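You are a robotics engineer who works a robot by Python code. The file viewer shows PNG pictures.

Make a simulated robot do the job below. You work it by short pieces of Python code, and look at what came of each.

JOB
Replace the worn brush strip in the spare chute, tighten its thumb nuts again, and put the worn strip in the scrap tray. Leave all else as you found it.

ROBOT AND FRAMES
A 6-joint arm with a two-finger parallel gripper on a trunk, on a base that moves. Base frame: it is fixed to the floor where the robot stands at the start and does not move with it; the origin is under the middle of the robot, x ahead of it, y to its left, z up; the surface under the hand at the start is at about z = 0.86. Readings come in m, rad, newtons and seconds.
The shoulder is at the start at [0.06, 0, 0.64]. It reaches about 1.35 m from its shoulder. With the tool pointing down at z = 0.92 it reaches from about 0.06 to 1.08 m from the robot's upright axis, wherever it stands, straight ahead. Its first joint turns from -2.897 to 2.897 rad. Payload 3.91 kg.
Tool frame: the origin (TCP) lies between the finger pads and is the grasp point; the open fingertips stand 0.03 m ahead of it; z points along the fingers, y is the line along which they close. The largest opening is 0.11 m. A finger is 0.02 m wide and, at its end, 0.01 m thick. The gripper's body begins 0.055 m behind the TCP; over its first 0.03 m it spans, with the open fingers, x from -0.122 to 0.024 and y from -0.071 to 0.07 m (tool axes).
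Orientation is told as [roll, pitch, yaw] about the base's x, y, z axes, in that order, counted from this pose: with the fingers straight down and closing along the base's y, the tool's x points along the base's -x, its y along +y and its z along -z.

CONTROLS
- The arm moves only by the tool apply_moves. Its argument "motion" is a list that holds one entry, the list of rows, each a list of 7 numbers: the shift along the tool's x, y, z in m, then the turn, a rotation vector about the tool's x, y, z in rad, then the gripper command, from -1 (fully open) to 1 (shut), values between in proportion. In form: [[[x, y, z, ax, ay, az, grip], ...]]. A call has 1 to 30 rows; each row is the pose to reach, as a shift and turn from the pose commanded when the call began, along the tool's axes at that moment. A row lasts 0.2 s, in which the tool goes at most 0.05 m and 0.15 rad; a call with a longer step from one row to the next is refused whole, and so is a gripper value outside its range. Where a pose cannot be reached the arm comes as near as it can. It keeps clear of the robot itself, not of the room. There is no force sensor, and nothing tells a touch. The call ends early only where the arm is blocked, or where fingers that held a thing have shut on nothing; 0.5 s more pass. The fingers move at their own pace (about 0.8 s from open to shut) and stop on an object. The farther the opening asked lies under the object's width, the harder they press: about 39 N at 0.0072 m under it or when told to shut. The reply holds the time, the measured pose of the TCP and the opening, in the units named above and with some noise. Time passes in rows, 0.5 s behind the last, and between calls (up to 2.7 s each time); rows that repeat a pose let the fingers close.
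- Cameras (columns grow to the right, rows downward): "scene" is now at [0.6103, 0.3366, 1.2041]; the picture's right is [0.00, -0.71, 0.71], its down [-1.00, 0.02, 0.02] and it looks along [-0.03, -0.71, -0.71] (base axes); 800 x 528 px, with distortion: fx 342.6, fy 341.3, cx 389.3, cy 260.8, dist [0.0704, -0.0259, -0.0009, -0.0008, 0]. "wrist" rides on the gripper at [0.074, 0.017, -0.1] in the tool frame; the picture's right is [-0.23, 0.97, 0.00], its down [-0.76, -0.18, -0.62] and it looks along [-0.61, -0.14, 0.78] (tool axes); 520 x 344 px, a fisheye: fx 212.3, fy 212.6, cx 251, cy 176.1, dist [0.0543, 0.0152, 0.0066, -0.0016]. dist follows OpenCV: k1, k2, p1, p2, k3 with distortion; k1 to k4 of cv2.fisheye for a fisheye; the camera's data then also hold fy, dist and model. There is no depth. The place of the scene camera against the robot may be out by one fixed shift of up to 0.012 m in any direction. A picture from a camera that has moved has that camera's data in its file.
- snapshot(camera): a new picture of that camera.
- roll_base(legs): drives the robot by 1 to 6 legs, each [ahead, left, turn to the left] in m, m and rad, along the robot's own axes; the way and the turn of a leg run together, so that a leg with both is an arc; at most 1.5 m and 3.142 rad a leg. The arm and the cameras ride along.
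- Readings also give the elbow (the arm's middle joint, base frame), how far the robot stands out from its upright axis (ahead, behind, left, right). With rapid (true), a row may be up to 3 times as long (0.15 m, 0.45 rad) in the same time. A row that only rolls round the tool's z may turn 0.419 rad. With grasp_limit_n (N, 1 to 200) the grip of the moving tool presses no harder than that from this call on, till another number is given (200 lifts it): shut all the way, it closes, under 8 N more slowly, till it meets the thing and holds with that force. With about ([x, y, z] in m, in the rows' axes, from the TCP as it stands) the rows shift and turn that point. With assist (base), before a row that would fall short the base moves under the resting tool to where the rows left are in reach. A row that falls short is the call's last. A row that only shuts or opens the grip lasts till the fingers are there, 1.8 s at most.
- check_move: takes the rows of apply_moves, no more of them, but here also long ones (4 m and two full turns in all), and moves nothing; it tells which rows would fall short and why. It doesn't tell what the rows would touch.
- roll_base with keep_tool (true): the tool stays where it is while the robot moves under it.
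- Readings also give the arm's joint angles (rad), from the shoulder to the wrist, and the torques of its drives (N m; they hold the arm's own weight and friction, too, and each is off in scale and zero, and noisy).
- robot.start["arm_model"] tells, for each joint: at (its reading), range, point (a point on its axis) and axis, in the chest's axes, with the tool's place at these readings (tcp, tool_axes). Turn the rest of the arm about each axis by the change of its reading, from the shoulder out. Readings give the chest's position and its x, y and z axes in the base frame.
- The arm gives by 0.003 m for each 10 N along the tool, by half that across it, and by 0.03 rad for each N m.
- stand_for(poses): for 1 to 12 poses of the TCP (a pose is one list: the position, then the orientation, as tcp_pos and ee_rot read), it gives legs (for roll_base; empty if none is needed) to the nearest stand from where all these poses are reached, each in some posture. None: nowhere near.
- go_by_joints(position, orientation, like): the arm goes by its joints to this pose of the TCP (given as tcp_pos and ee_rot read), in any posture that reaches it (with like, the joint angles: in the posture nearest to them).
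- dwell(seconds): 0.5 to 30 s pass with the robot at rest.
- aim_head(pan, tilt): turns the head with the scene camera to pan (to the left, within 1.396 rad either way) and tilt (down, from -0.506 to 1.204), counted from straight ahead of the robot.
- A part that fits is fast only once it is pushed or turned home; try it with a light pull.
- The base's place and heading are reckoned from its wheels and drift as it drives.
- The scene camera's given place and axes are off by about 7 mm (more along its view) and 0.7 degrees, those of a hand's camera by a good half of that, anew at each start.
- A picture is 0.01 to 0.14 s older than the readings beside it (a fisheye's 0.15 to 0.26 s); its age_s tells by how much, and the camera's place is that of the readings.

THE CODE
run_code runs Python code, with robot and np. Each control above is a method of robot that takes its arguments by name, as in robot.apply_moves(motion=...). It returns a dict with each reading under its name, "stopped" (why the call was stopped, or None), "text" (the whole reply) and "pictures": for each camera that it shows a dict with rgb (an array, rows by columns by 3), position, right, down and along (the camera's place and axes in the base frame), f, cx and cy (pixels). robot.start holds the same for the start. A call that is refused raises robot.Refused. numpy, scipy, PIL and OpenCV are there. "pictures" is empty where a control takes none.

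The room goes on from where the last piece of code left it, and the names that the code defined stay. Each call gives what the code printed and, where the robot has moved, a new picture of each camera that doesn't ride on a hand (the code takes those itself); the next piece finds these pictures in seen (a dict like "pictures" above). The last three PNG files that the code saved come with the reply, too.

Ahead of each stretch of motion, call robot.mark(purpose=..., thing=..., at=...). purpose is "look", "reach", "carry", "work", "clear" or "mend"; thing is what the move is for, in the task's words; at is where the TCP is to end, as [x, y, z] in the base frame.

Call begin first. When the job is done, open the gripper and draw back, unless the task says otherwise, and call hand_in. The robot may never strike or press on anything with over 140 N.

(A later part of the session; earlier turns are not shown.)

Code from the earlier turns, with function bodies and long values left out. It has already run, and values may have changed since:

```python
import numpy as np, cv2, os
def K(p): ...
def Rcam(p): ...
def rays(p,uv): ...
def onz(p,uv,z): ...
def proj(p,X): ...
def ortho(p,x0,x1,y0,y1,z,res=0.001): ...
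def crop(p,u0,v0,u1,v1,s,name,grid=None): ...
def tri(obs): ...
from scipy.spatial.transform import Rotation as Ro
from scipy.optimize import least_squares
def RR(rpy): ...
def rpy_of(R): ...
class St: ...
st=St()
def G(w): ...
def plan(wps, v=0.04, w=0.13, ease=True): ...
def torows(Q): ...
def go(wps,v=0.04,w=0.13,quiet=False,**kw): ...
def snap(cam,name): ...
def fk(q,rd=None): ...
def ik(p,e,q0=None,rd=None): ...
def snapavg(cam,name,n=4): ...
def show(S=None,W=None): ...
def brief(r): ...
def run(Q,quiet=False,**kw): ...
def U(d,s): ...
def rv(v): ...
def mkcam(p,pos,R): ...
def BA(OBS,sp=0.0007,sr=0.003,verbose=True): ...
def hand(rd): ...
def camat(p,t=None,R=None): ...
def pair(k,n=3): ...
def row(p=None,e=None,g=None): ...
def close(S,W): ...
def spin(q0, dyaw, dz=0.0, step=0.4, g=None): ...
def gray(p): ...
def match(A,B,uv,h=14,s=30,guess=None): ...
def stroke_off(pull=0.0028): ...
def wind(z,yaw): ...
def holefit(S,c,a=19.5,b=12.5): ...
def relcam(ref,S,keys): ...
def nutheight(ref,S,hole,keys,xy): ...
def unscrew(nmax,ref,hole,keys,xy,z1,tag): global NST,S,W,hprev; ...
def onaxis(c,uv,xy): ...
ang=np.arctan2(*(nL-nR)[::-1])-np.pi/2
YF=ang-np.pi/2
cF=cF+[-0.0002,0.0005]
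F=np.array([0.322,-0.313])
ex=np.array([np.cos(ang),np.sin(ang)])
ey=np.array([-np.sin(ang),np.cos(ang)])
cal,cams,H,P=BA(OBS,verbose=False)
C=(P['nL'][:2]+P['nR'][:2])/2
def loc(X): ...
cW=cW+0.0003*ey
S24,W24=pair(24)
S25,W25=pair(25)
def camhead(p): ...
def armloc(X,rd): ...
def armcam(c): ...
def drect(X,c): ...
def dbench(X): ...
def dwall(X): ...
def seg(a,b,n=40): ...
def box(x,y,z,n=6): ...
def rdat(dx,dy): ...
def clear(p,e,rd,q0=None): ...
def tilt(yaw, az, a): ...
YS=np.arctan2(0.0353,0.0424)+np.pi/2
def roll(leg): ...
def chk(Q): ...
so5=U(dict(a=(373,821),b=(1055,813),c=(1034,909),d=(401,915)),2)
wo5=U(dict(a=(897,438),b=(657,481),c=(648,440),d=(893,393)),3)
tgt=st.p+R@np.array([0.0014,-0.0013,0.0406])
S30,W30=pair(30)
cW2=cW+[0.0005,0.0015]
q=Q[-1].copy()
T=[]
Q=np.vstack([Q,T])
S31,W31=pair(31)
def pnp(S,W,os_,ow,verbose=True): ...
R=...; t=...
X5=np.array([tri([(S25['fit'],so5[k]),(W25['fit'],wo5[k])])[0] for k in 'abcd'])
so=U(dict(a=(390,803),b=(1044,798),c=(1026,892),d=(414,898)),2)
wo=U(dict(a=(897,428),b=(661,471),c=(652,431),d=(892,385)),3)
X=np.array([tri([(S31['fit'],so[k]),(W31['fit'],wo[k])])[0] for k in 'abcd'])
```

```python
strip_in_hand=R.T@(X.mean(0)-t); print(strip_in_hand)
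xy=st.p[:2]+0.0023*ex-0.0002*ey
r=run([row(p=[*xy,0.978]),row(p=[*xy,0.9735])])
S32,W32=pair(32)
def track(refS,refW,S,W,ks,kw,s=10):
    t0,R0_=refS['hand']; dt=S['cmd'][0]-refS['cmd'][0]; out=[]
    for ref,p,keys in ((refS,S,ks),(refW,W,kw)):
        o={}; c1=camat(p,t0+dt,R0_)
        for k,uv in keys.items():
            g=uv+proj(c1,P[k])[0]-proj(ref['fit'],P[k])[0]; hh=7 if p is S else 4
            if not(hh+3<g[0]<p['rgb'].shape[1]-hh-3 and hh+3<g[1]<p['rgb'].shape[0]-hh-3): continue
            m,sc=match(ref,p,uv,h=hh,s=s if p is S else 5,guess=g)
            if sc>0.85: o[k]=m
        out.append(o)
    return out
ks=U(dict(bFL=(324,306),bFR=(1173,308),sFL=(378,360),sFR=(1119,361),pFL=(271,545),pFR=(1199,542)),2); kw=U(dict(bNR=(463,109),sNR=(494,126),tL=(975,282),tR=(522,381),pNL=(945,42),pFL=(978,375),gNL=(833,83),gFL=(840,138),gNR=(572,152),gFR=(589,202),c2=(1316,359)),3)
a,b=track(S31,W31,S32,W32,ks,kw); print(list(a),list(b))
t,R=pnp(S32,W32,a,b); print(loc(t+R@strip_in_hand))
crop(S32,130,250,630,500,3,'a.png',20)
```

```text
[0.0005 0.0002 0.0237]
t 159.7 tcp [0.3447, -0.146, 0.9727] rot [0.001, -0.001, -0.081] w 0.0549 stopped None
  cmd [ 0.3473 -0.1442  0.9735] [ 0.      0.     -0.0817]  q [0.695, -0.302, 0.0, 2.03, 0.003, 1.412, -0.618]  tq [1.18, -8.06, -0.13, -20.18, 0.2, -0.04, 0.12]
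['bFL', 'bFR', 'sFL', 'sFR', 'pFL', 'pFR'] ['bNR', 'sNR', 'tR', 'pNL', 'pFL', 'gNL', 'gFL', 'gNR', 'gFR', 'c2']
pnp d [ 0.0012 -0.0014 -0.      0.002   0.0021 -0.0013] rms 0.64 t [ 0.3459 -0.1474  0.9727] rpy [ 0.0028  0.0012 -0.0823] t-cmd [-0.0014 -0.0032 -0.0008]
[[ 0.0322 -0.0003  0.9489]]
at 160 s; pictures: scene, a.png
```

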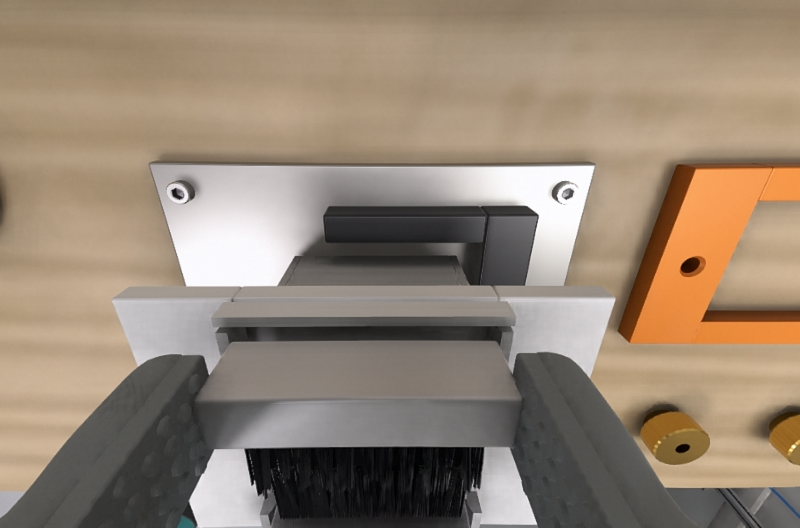

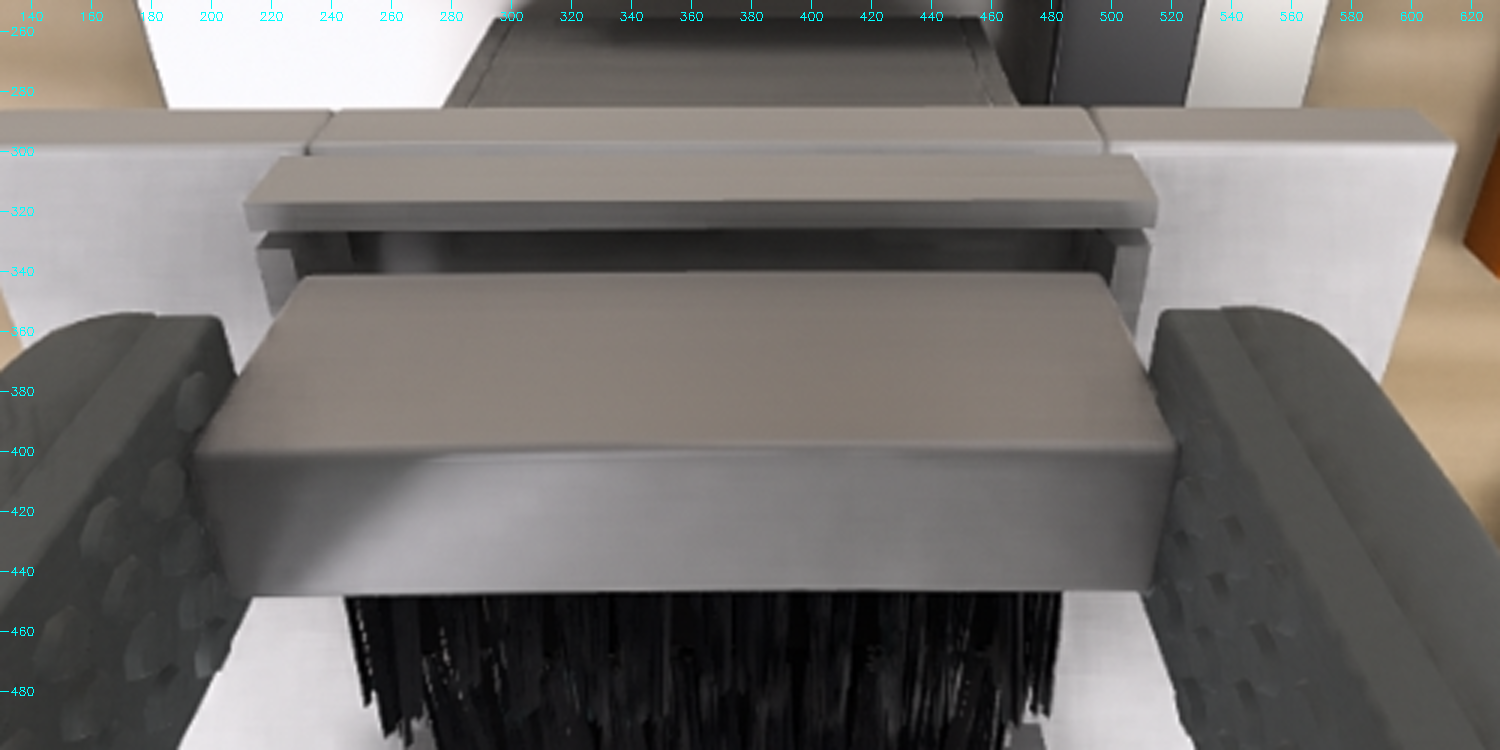

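```python
xy=st.p[:2]-0.0003*ex+0.0004*ey
r=run([row(p=[*xy,0.970]),row(p=[*xy,0.967]),row(p=[*xy,0.9642])])
S33,W33=pair(33)
a,b=track(S31,W31,S33,W33,ks,kw); print(list(a),list(b))
t,R=pnp(S33,W33,a,b); print(loc(t+R@strip_in_hand))
crop(S33,130,250,630,500,3,'a.png',20); crop(S24,130,250,630,500,3,'b.png',20)
```

```text
t 160.6 tcp [0.3453, -0.1445, 0.9648] rot [0.001, -0.001, -0.081] w 0.0549 stopped None
  cmd [ 0.3471 -0.1438  0.9642] [ 0.      0.     -0.0817]  q [0.693, -0.3, 0.0, 2.046, 0.002, 1.396, -0.616]  tq [0.73, -7.26, 0.46, -18.07, 0.52, -0.02, 0.0]
['bFL', 'bFR', 'sFL', 'sFR', 'pFL', 'pFR'] ['bNR', 'sNR', 'tR', 'pNL', 'pFL', 'gNL', 'gFL', 'gNR', 'gFR', 'c2']
pnp d [ 0.0007 -0.0023 -0.0002 -0.      0.0023 -0.0018] rms 0.58 t [ 0.346  -0.1468  0.9646] rpy [ 0.0008  0.0013 -0.0828] t-cmd [-0.0011 -0.003   0.0004]
[[0.0322 0.0003 0.9409]]
at 161 s; pictures: scene, a.png, b.png
```

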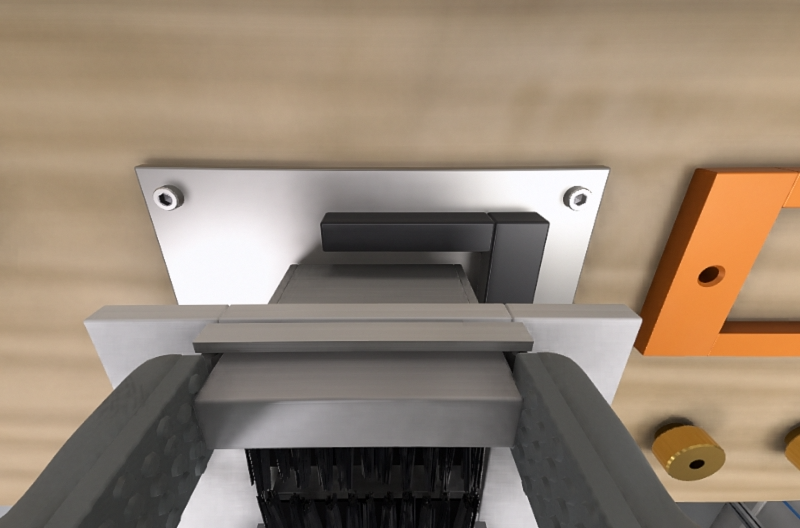

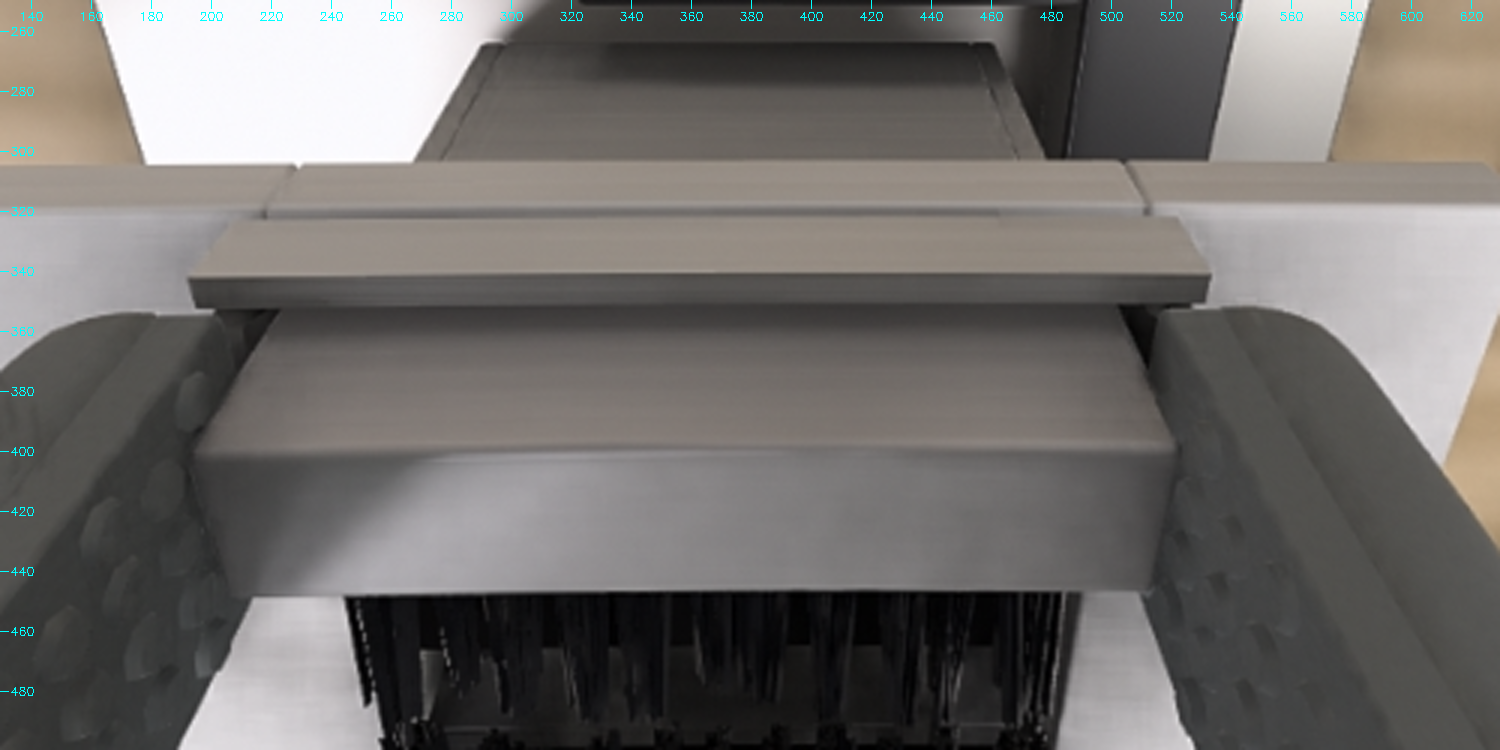

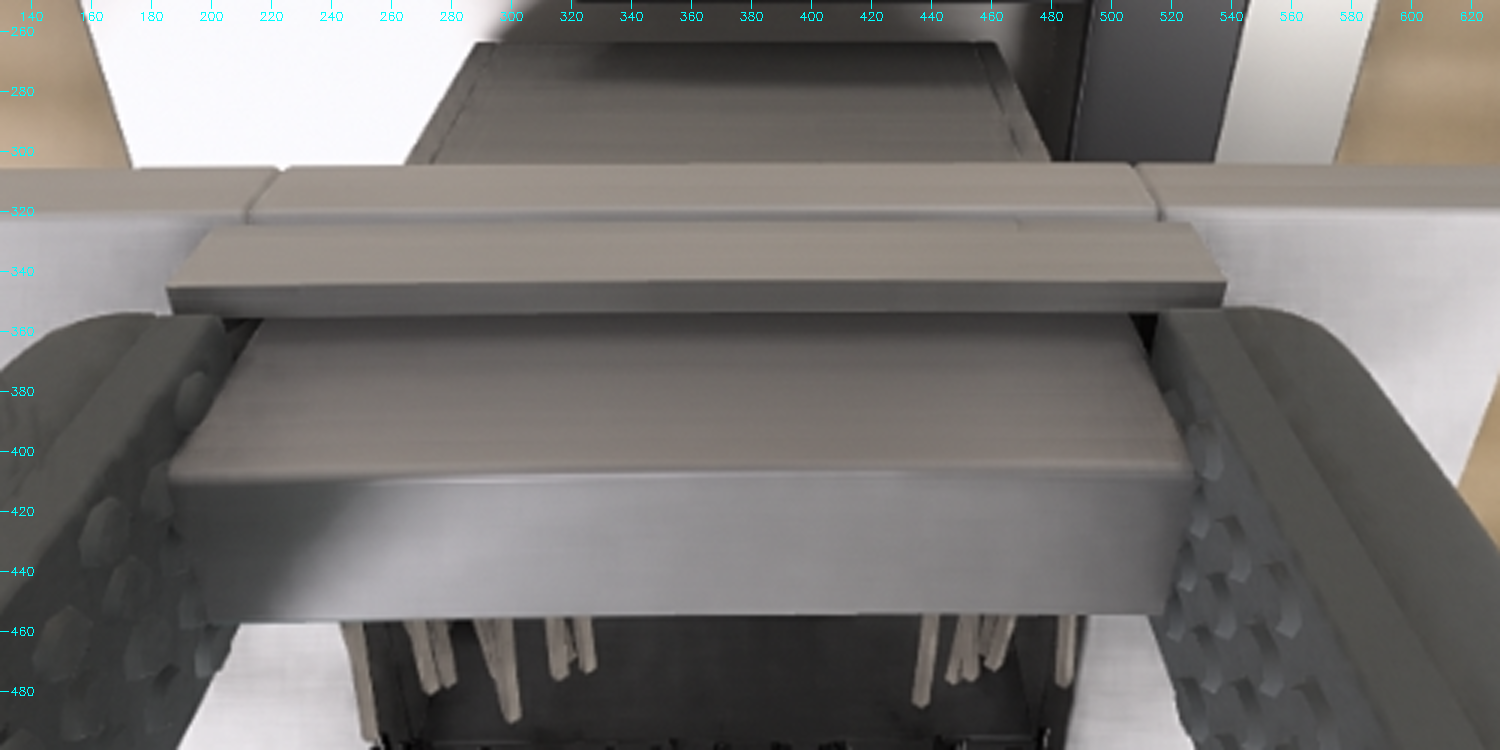

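```python
robot.mark(purpose='clear',thing='new brush strip',at=[*st.p[:2],1.008])
r=run([row(g=G(0.069))]); r=go([([*st.p[:2],1.008],None,None)],v=0.02)
S34,W34=pair(34)
DO=np.array([0.0016,0.0021]); F2=F+DO
robot.mark(purpose='reach',thing='orange frame of the chute',at=[*F,0.891])
Q=plan([([0.34,-0.205,1.02],[0,0,-0.6],G(0.076)),([0.327,-0.295,0.99],[0,0,-1.35],G(0.092)),([*F2,0.925],[0,0,YF-0.002],None)],v=0.03,w=0.145); chk(Q)
r=run(Q); S35,W35=pair(35); crop(S34,170,200,570,480,4,'a.png',20); show(S35,W35)
```

```text
t 161.2 tcp [0.3449, -0.1444, 0.9634] rot [0.002, -0.001, -0.087] w 0.0688 stopped None
  cmd [ 0.3471 -0.1438  0.9642] [ 0.      0.     -0.0817]  q [0.695, -0.3, 0.0, 2.046, 0.002, 1.396, -0.611]  tq [0.87, -7.86, -0.39, -20.28, 0.13, 0.11, 0.04]
t 162.4 tcp [0.3454, -0.1458, 1.0077] rot [0.002, -0.001, -0.086] w 0.0688 stopped None
  cmd [ 0.3471 -0.1438  1.008 ] [ 0.      0.     -0.0817]  q [0.695, -0.304, 0.0, 1.97, 0.002, 1.477, -0.611]  tq [-0.02, -7.05, 0.85, -20.03, 0.31, -0.04, 0.21]
13 {'ub': 0.116, 'uc': 0.149, 'fA': 0.179, 'fB': 0.162, 'wr': 0.125, 'hand': 0.042, 'wall': 0.372} [ 0.9573 -0.1035  0.      1.9484 -0.0021  1.2957  0.6953]
t 166.2 tcp [0.3202, -0.313, 0.9236] rot [-0.004, 0.004, -1.658] w 0.0919 stopped None
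  cmd [ 0.3236 -0.3109  0.925 ] [ 0.      0.     -1.6545]  q [0.969, -0.105, 0.0, 1.951, 0.0, 1.299, 0.686]  tq [-0.26, -20.88, 0.39, -18.49, 0.09, -0.1, 0.19]
at 166 s; pictures: scene, a.png, s1.png, w1.png
```

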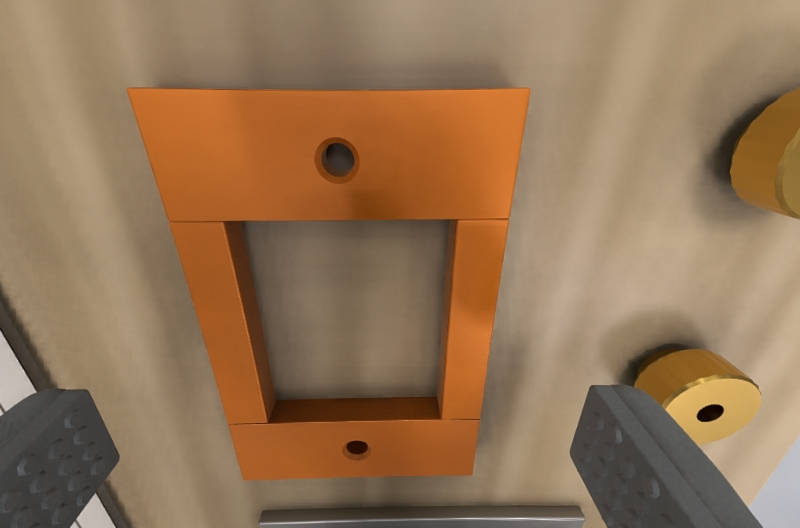

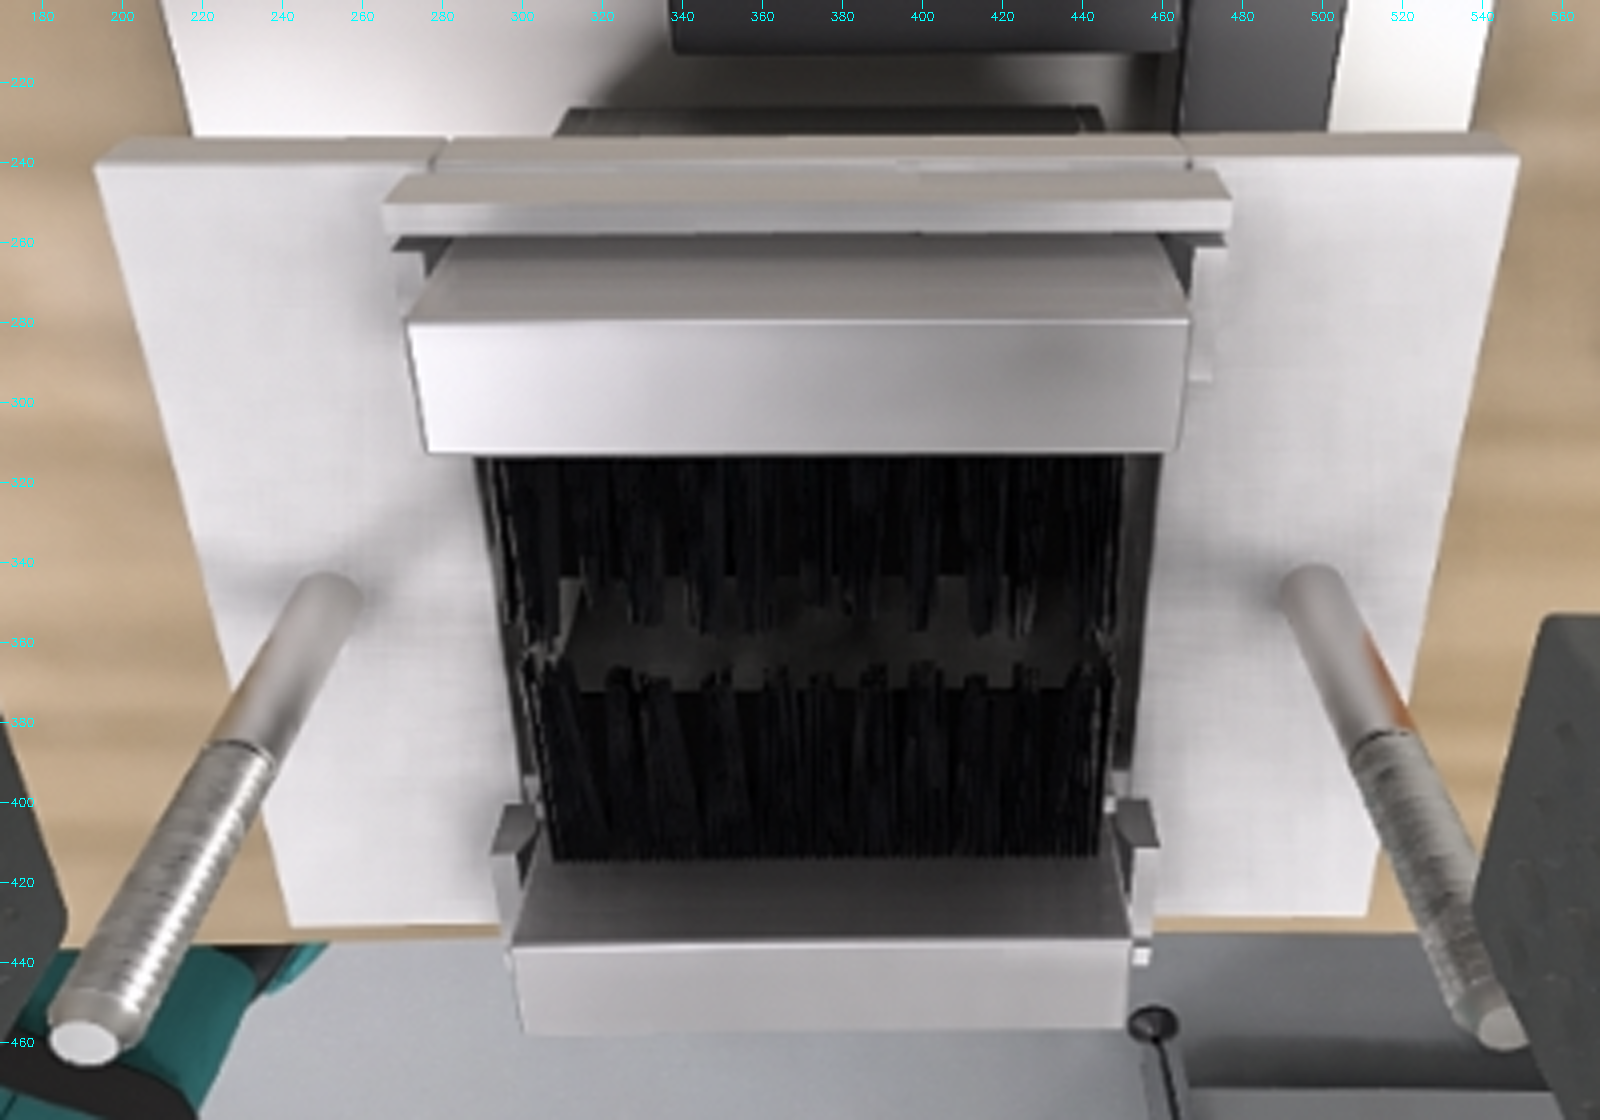

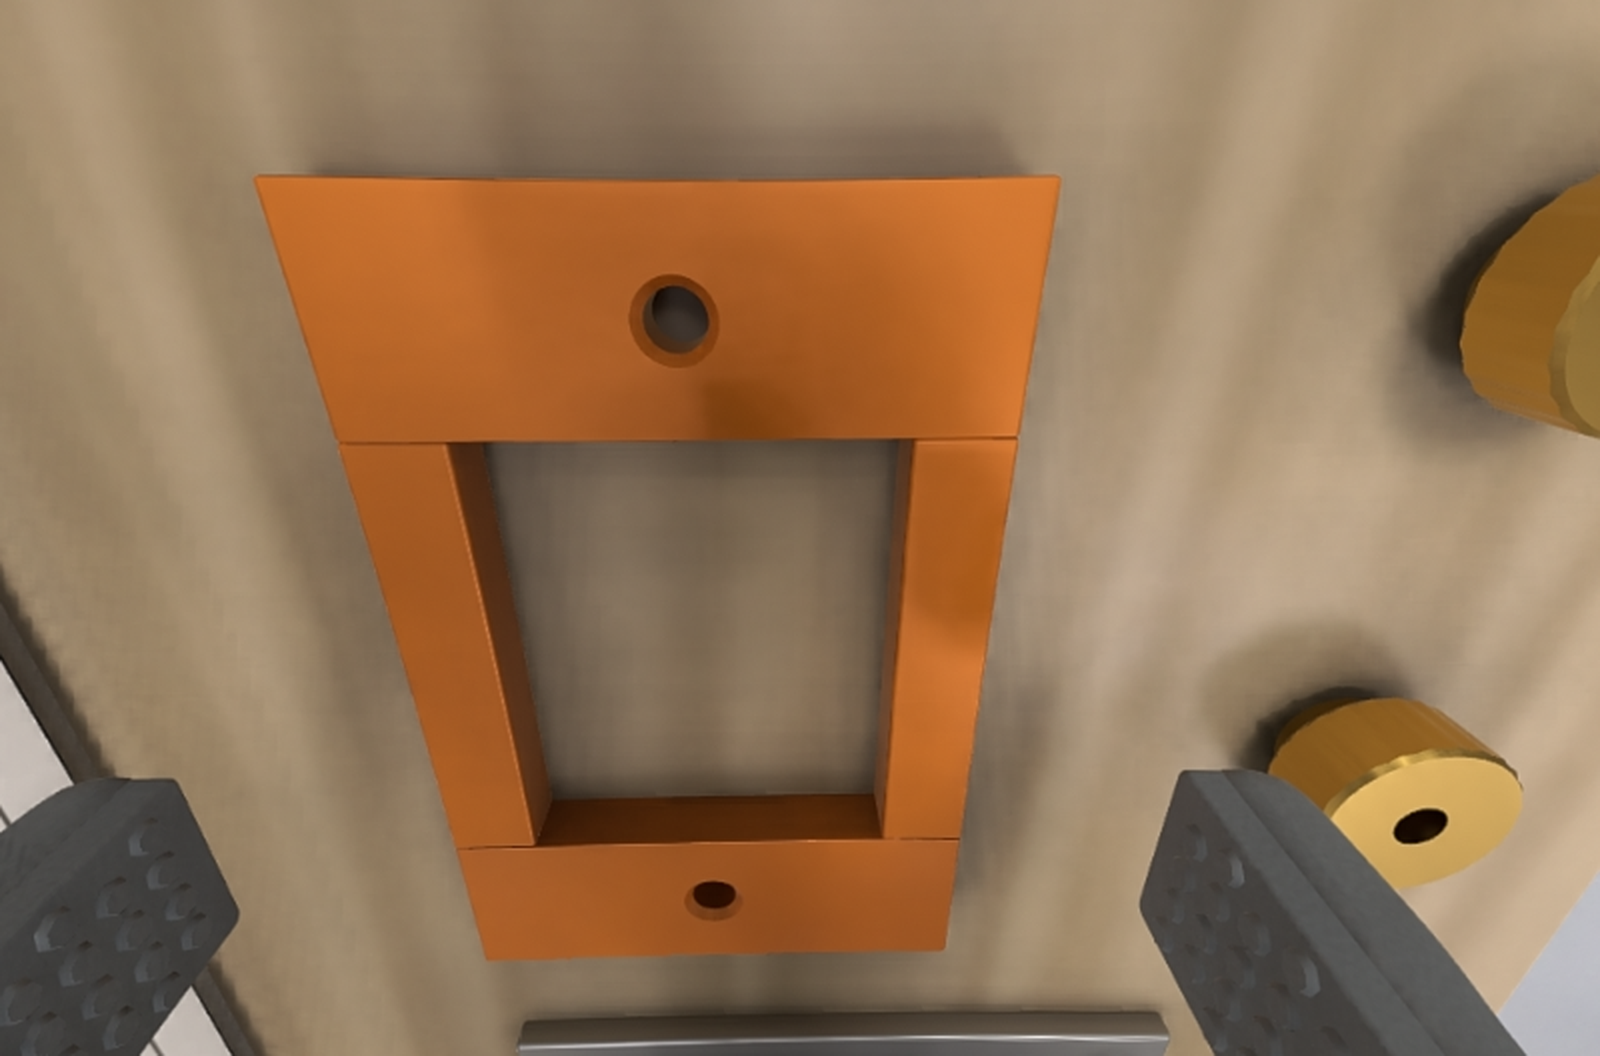

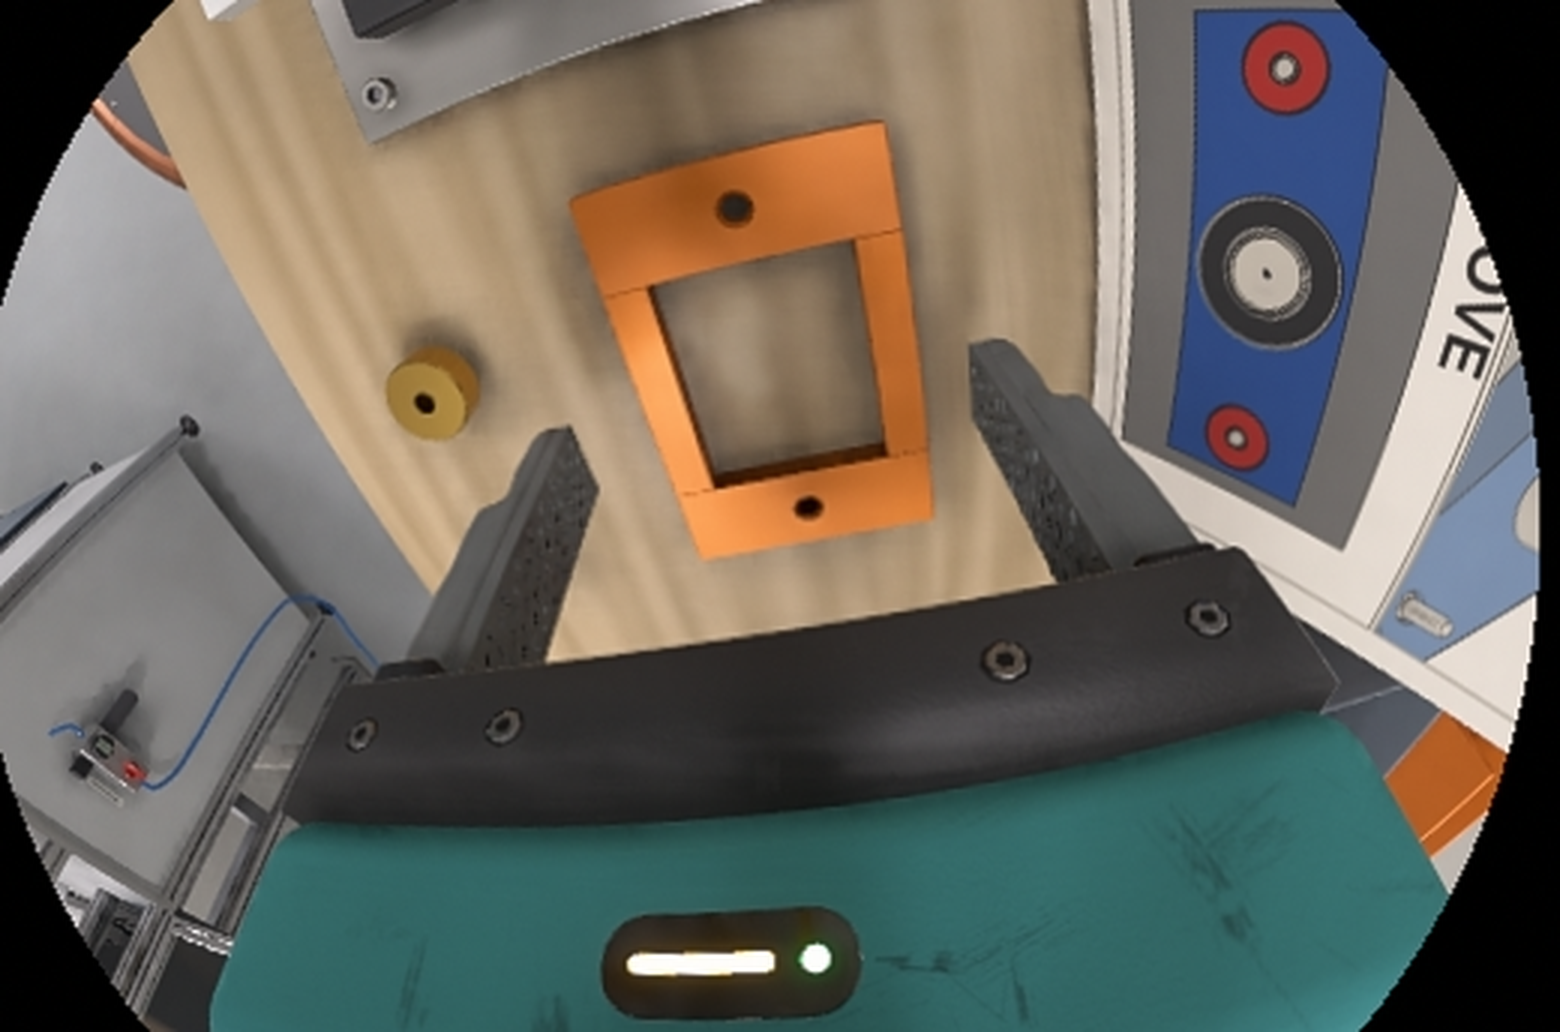

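```python
def framepose(S,W,so,wo):
    cs,cw=camat(S),camat(W); t,R=hand(S['rd'])
    X={k:R.T@(tri([(cs,so[k]),(cw,wo[k])])[0]-t) for k in so if k in wo}
    A_=np.array([P[k] for k in X]); B_=np.array(list(X.values()))
    Rr,_=Ro.align_vectors(B_-B_.mean(0),A_-A_.mean(0)); Rr=Rr.as_matrix(); tr=B_.mean(0)-Rr@A_.mean(0)
    # hand pose at which this frame would be seated
    Rh=Rr.T; th=-Rh@tr; print('resid',np.abs(A_@Rr.T+tr-B_).max().round(4),'seated hand',loc(th),rpy_of(Rh)); return th,Rh,Rr@np.r_[C,0.9494]+tr
so=U(dict(FR=(255,177),NR=(1060,177),FL=(487,961),NL=(945,949),eFR=(338,443),eNR=(1018,437),eFL=(457,849),eNL=(959,839),iFR=(446,443),iNR=(915,438),iFL=(536,845),iNL=(884,839)),2)
wo=U(dict(NL=(569,205),FL=(885,122),NR=(704,561),FR=(934,517),eNL=(606,297),eFL=(902,230),eNR=(681,494),eFR=(928,451),iNL=(648,286),iFL=(855,238),iNR=(716,488),iFR=(887,456)),3)
th,Rh,cin=framepose(S35,W35,so,wo); print(cin)
t,R=hand(st.last); d=R@(cin-[0,0,0.0228]); dyaw=(ang-np.pi/2)-rpy_of(Rh)[2]; print(d,dyaw)
assert np.abs(d[:2]).max()<0.005 and abs(dyaw)<0.03 and abs(st.p[2]+d[2]-0.8915)<0.002
tgt=st.p+d
r=go([([*tgt[:2],0.908],[0,0,st.e[2]+dyaw],None),(tgt,None,None)],v=0.012)
r=run([row(g=1.0)]); S36,W36=pair(36); show(S36,W36)
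```

```text
resid 0.0009 seated hand [[-0.0018  0.0014  1.0048]] [-0.0008  0.0063 -1.6607]
[-0.0017  0.0019  0.0554]
[ 0.0016 -0.0017 -0.0326] 0.008130300425053694
t 167.5 tcp [0.3223, -0.3146, 0.891] rot [-0.008, 0.006, -1.65] w 0.0919 stopped None
  cmd [ 0.3252 -0.3126  0.8924] [ 0.      0.     -1.6464]  q [0.969, -0.087, 0.0, 1.995, 0.0, 1.239, 0.679]  tq [1.48, -19.76, -0.35, -19.61, 0.09, -0.09, 0.11]
t 168.5 tcp [0.322, -0.3142, 0.891] rot [-0.003, 0.004, -1.65] w 0.0755 stopped None
  cmd [ 0.3252 -0.3126  0.8924] [ 0.      0.     -1.6464]  q [0.969, -0.087, 0.0, 1.995, 0.002, 1.239, 0.677]  tq [0.42, -21.57, 0.1, -19.35, 0.06, -0.09, 0.05]
at 169 s; pictures: scene, s1.png, w1.png
```

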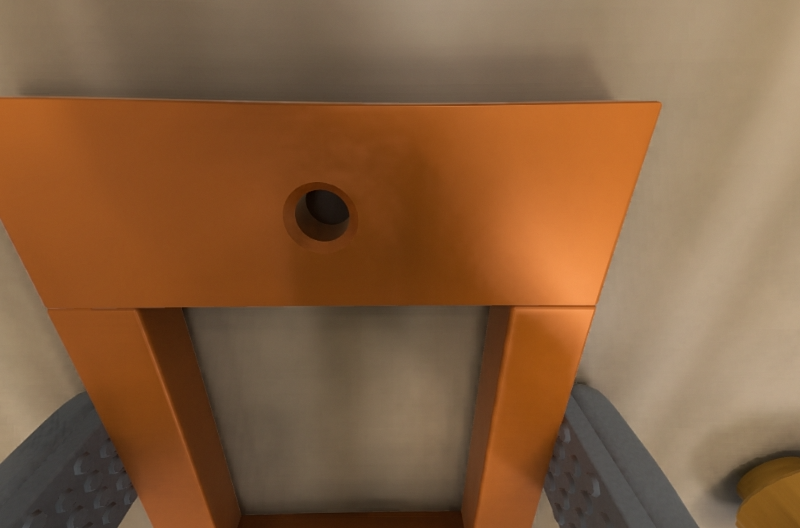

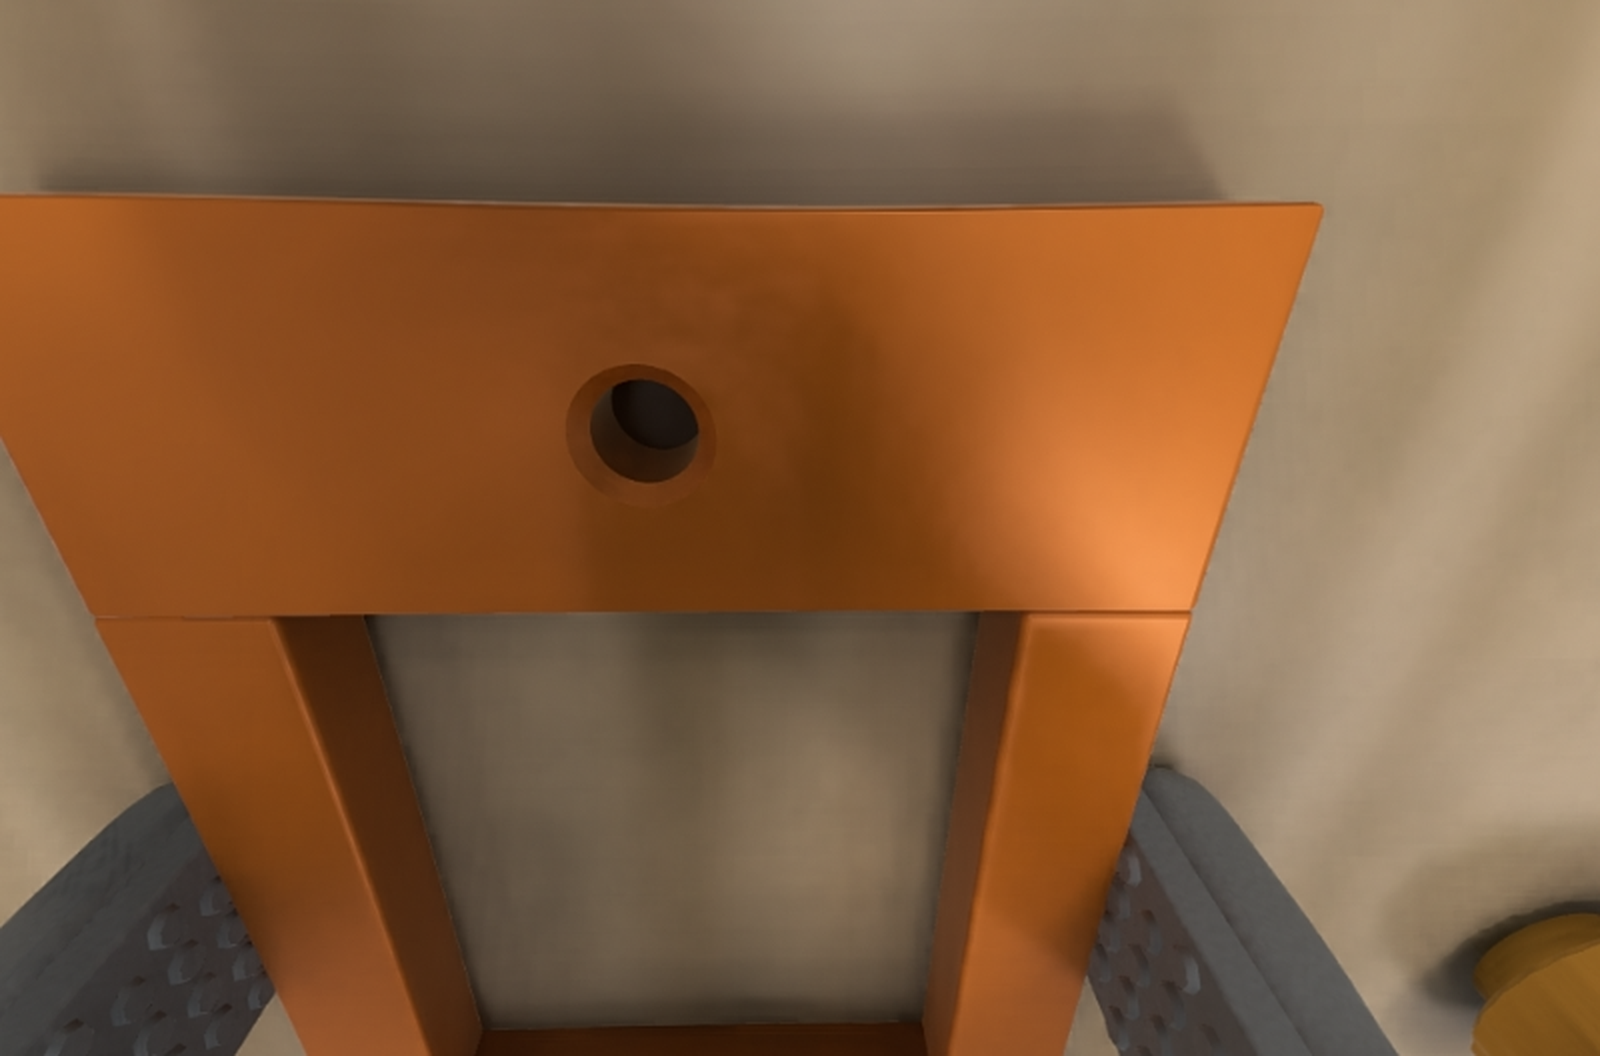

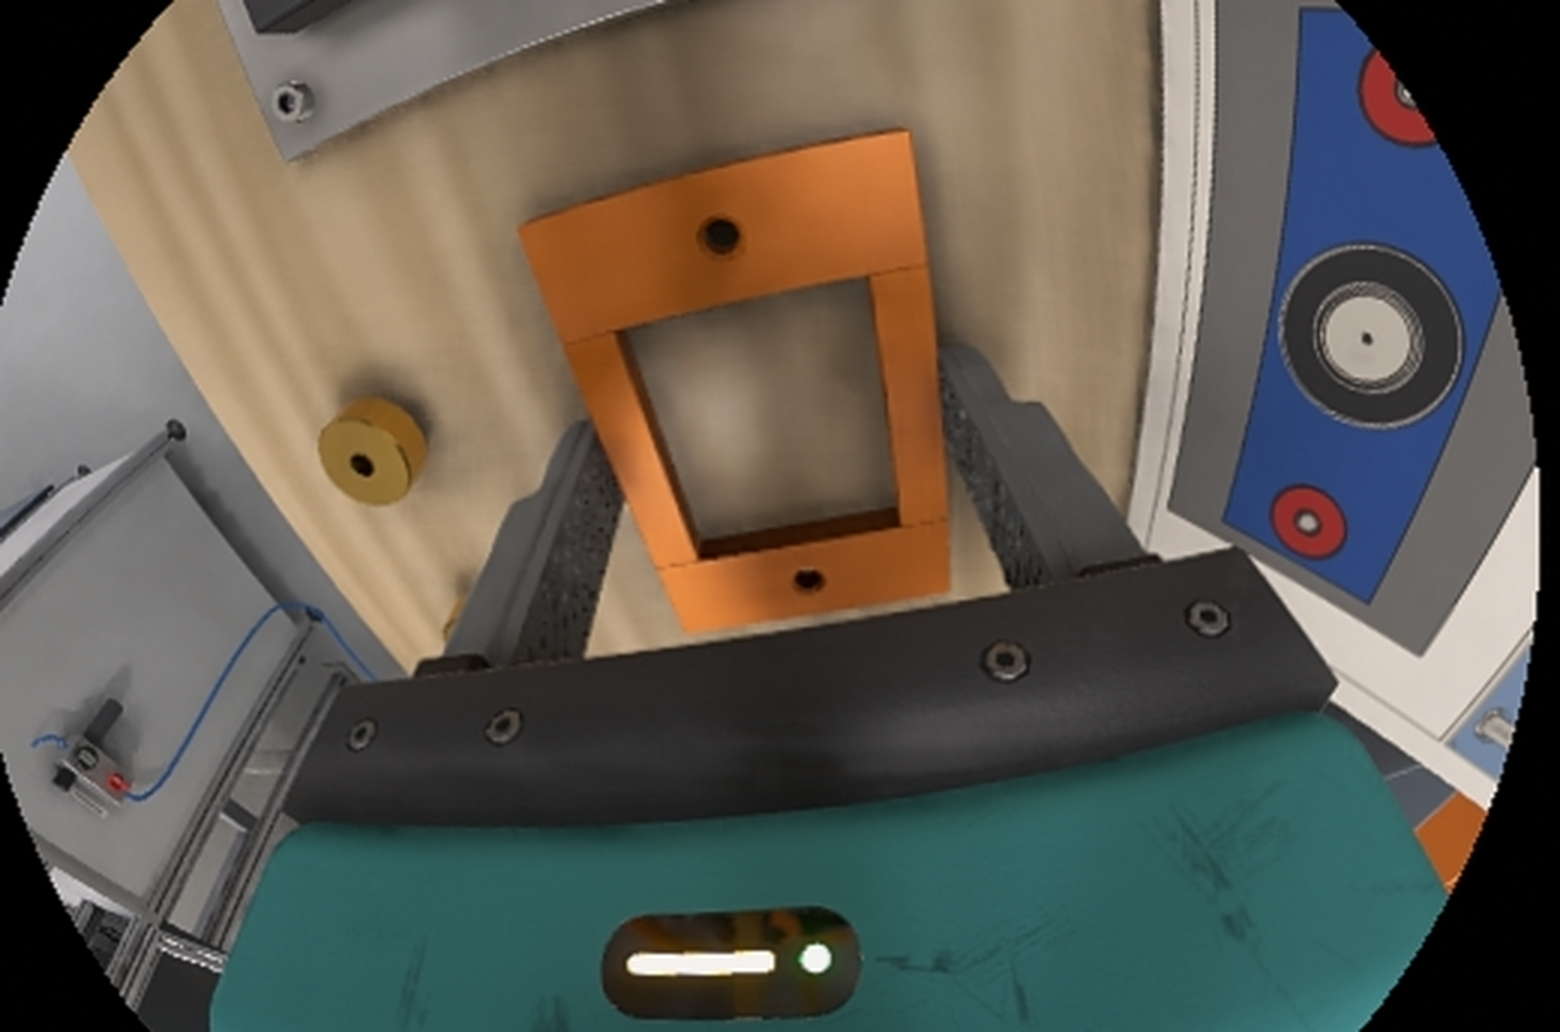

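```python
robot.mark(purpose='carry',thing='orange frame of the chute',at=[*C,0.972])
cF2=cF+DO+[0.0002,0.0002]
Q=plan([([*st.p[:2],0.95],None,None),([0.323,-0.295,1.005],None,None),([0.318,-0.21,1.022],[0,0,-1.649],None),([*cF2,1.014],None,None)],v=0.025)
q=Q[-1].copy(); T=[]
for z in (1.008,1.004): q[2]=z; T.append(q.copy())
r=run(np.vstack([Q,T])); S37,W37=pair(37); show(S37,W37)
```

```text
t 172.1 tcp [0.3133, -0.1415, 1.0035] rot [-0.005, 0.004, -1.65] w 0.0755 stopped None
  cmd [ 0.3155 -0.1408  1.004 ] [ 0.     0.    -1.649]  q [0.738, -0.347, 0.0, 2.009, 0.002, 1.487, 0.908]  tq [1.67, -5.73, 0.24, -20.66, 0.2, -0.16, -0.08]
at 172 s; pictures: scene, s1.png, w1.png
```

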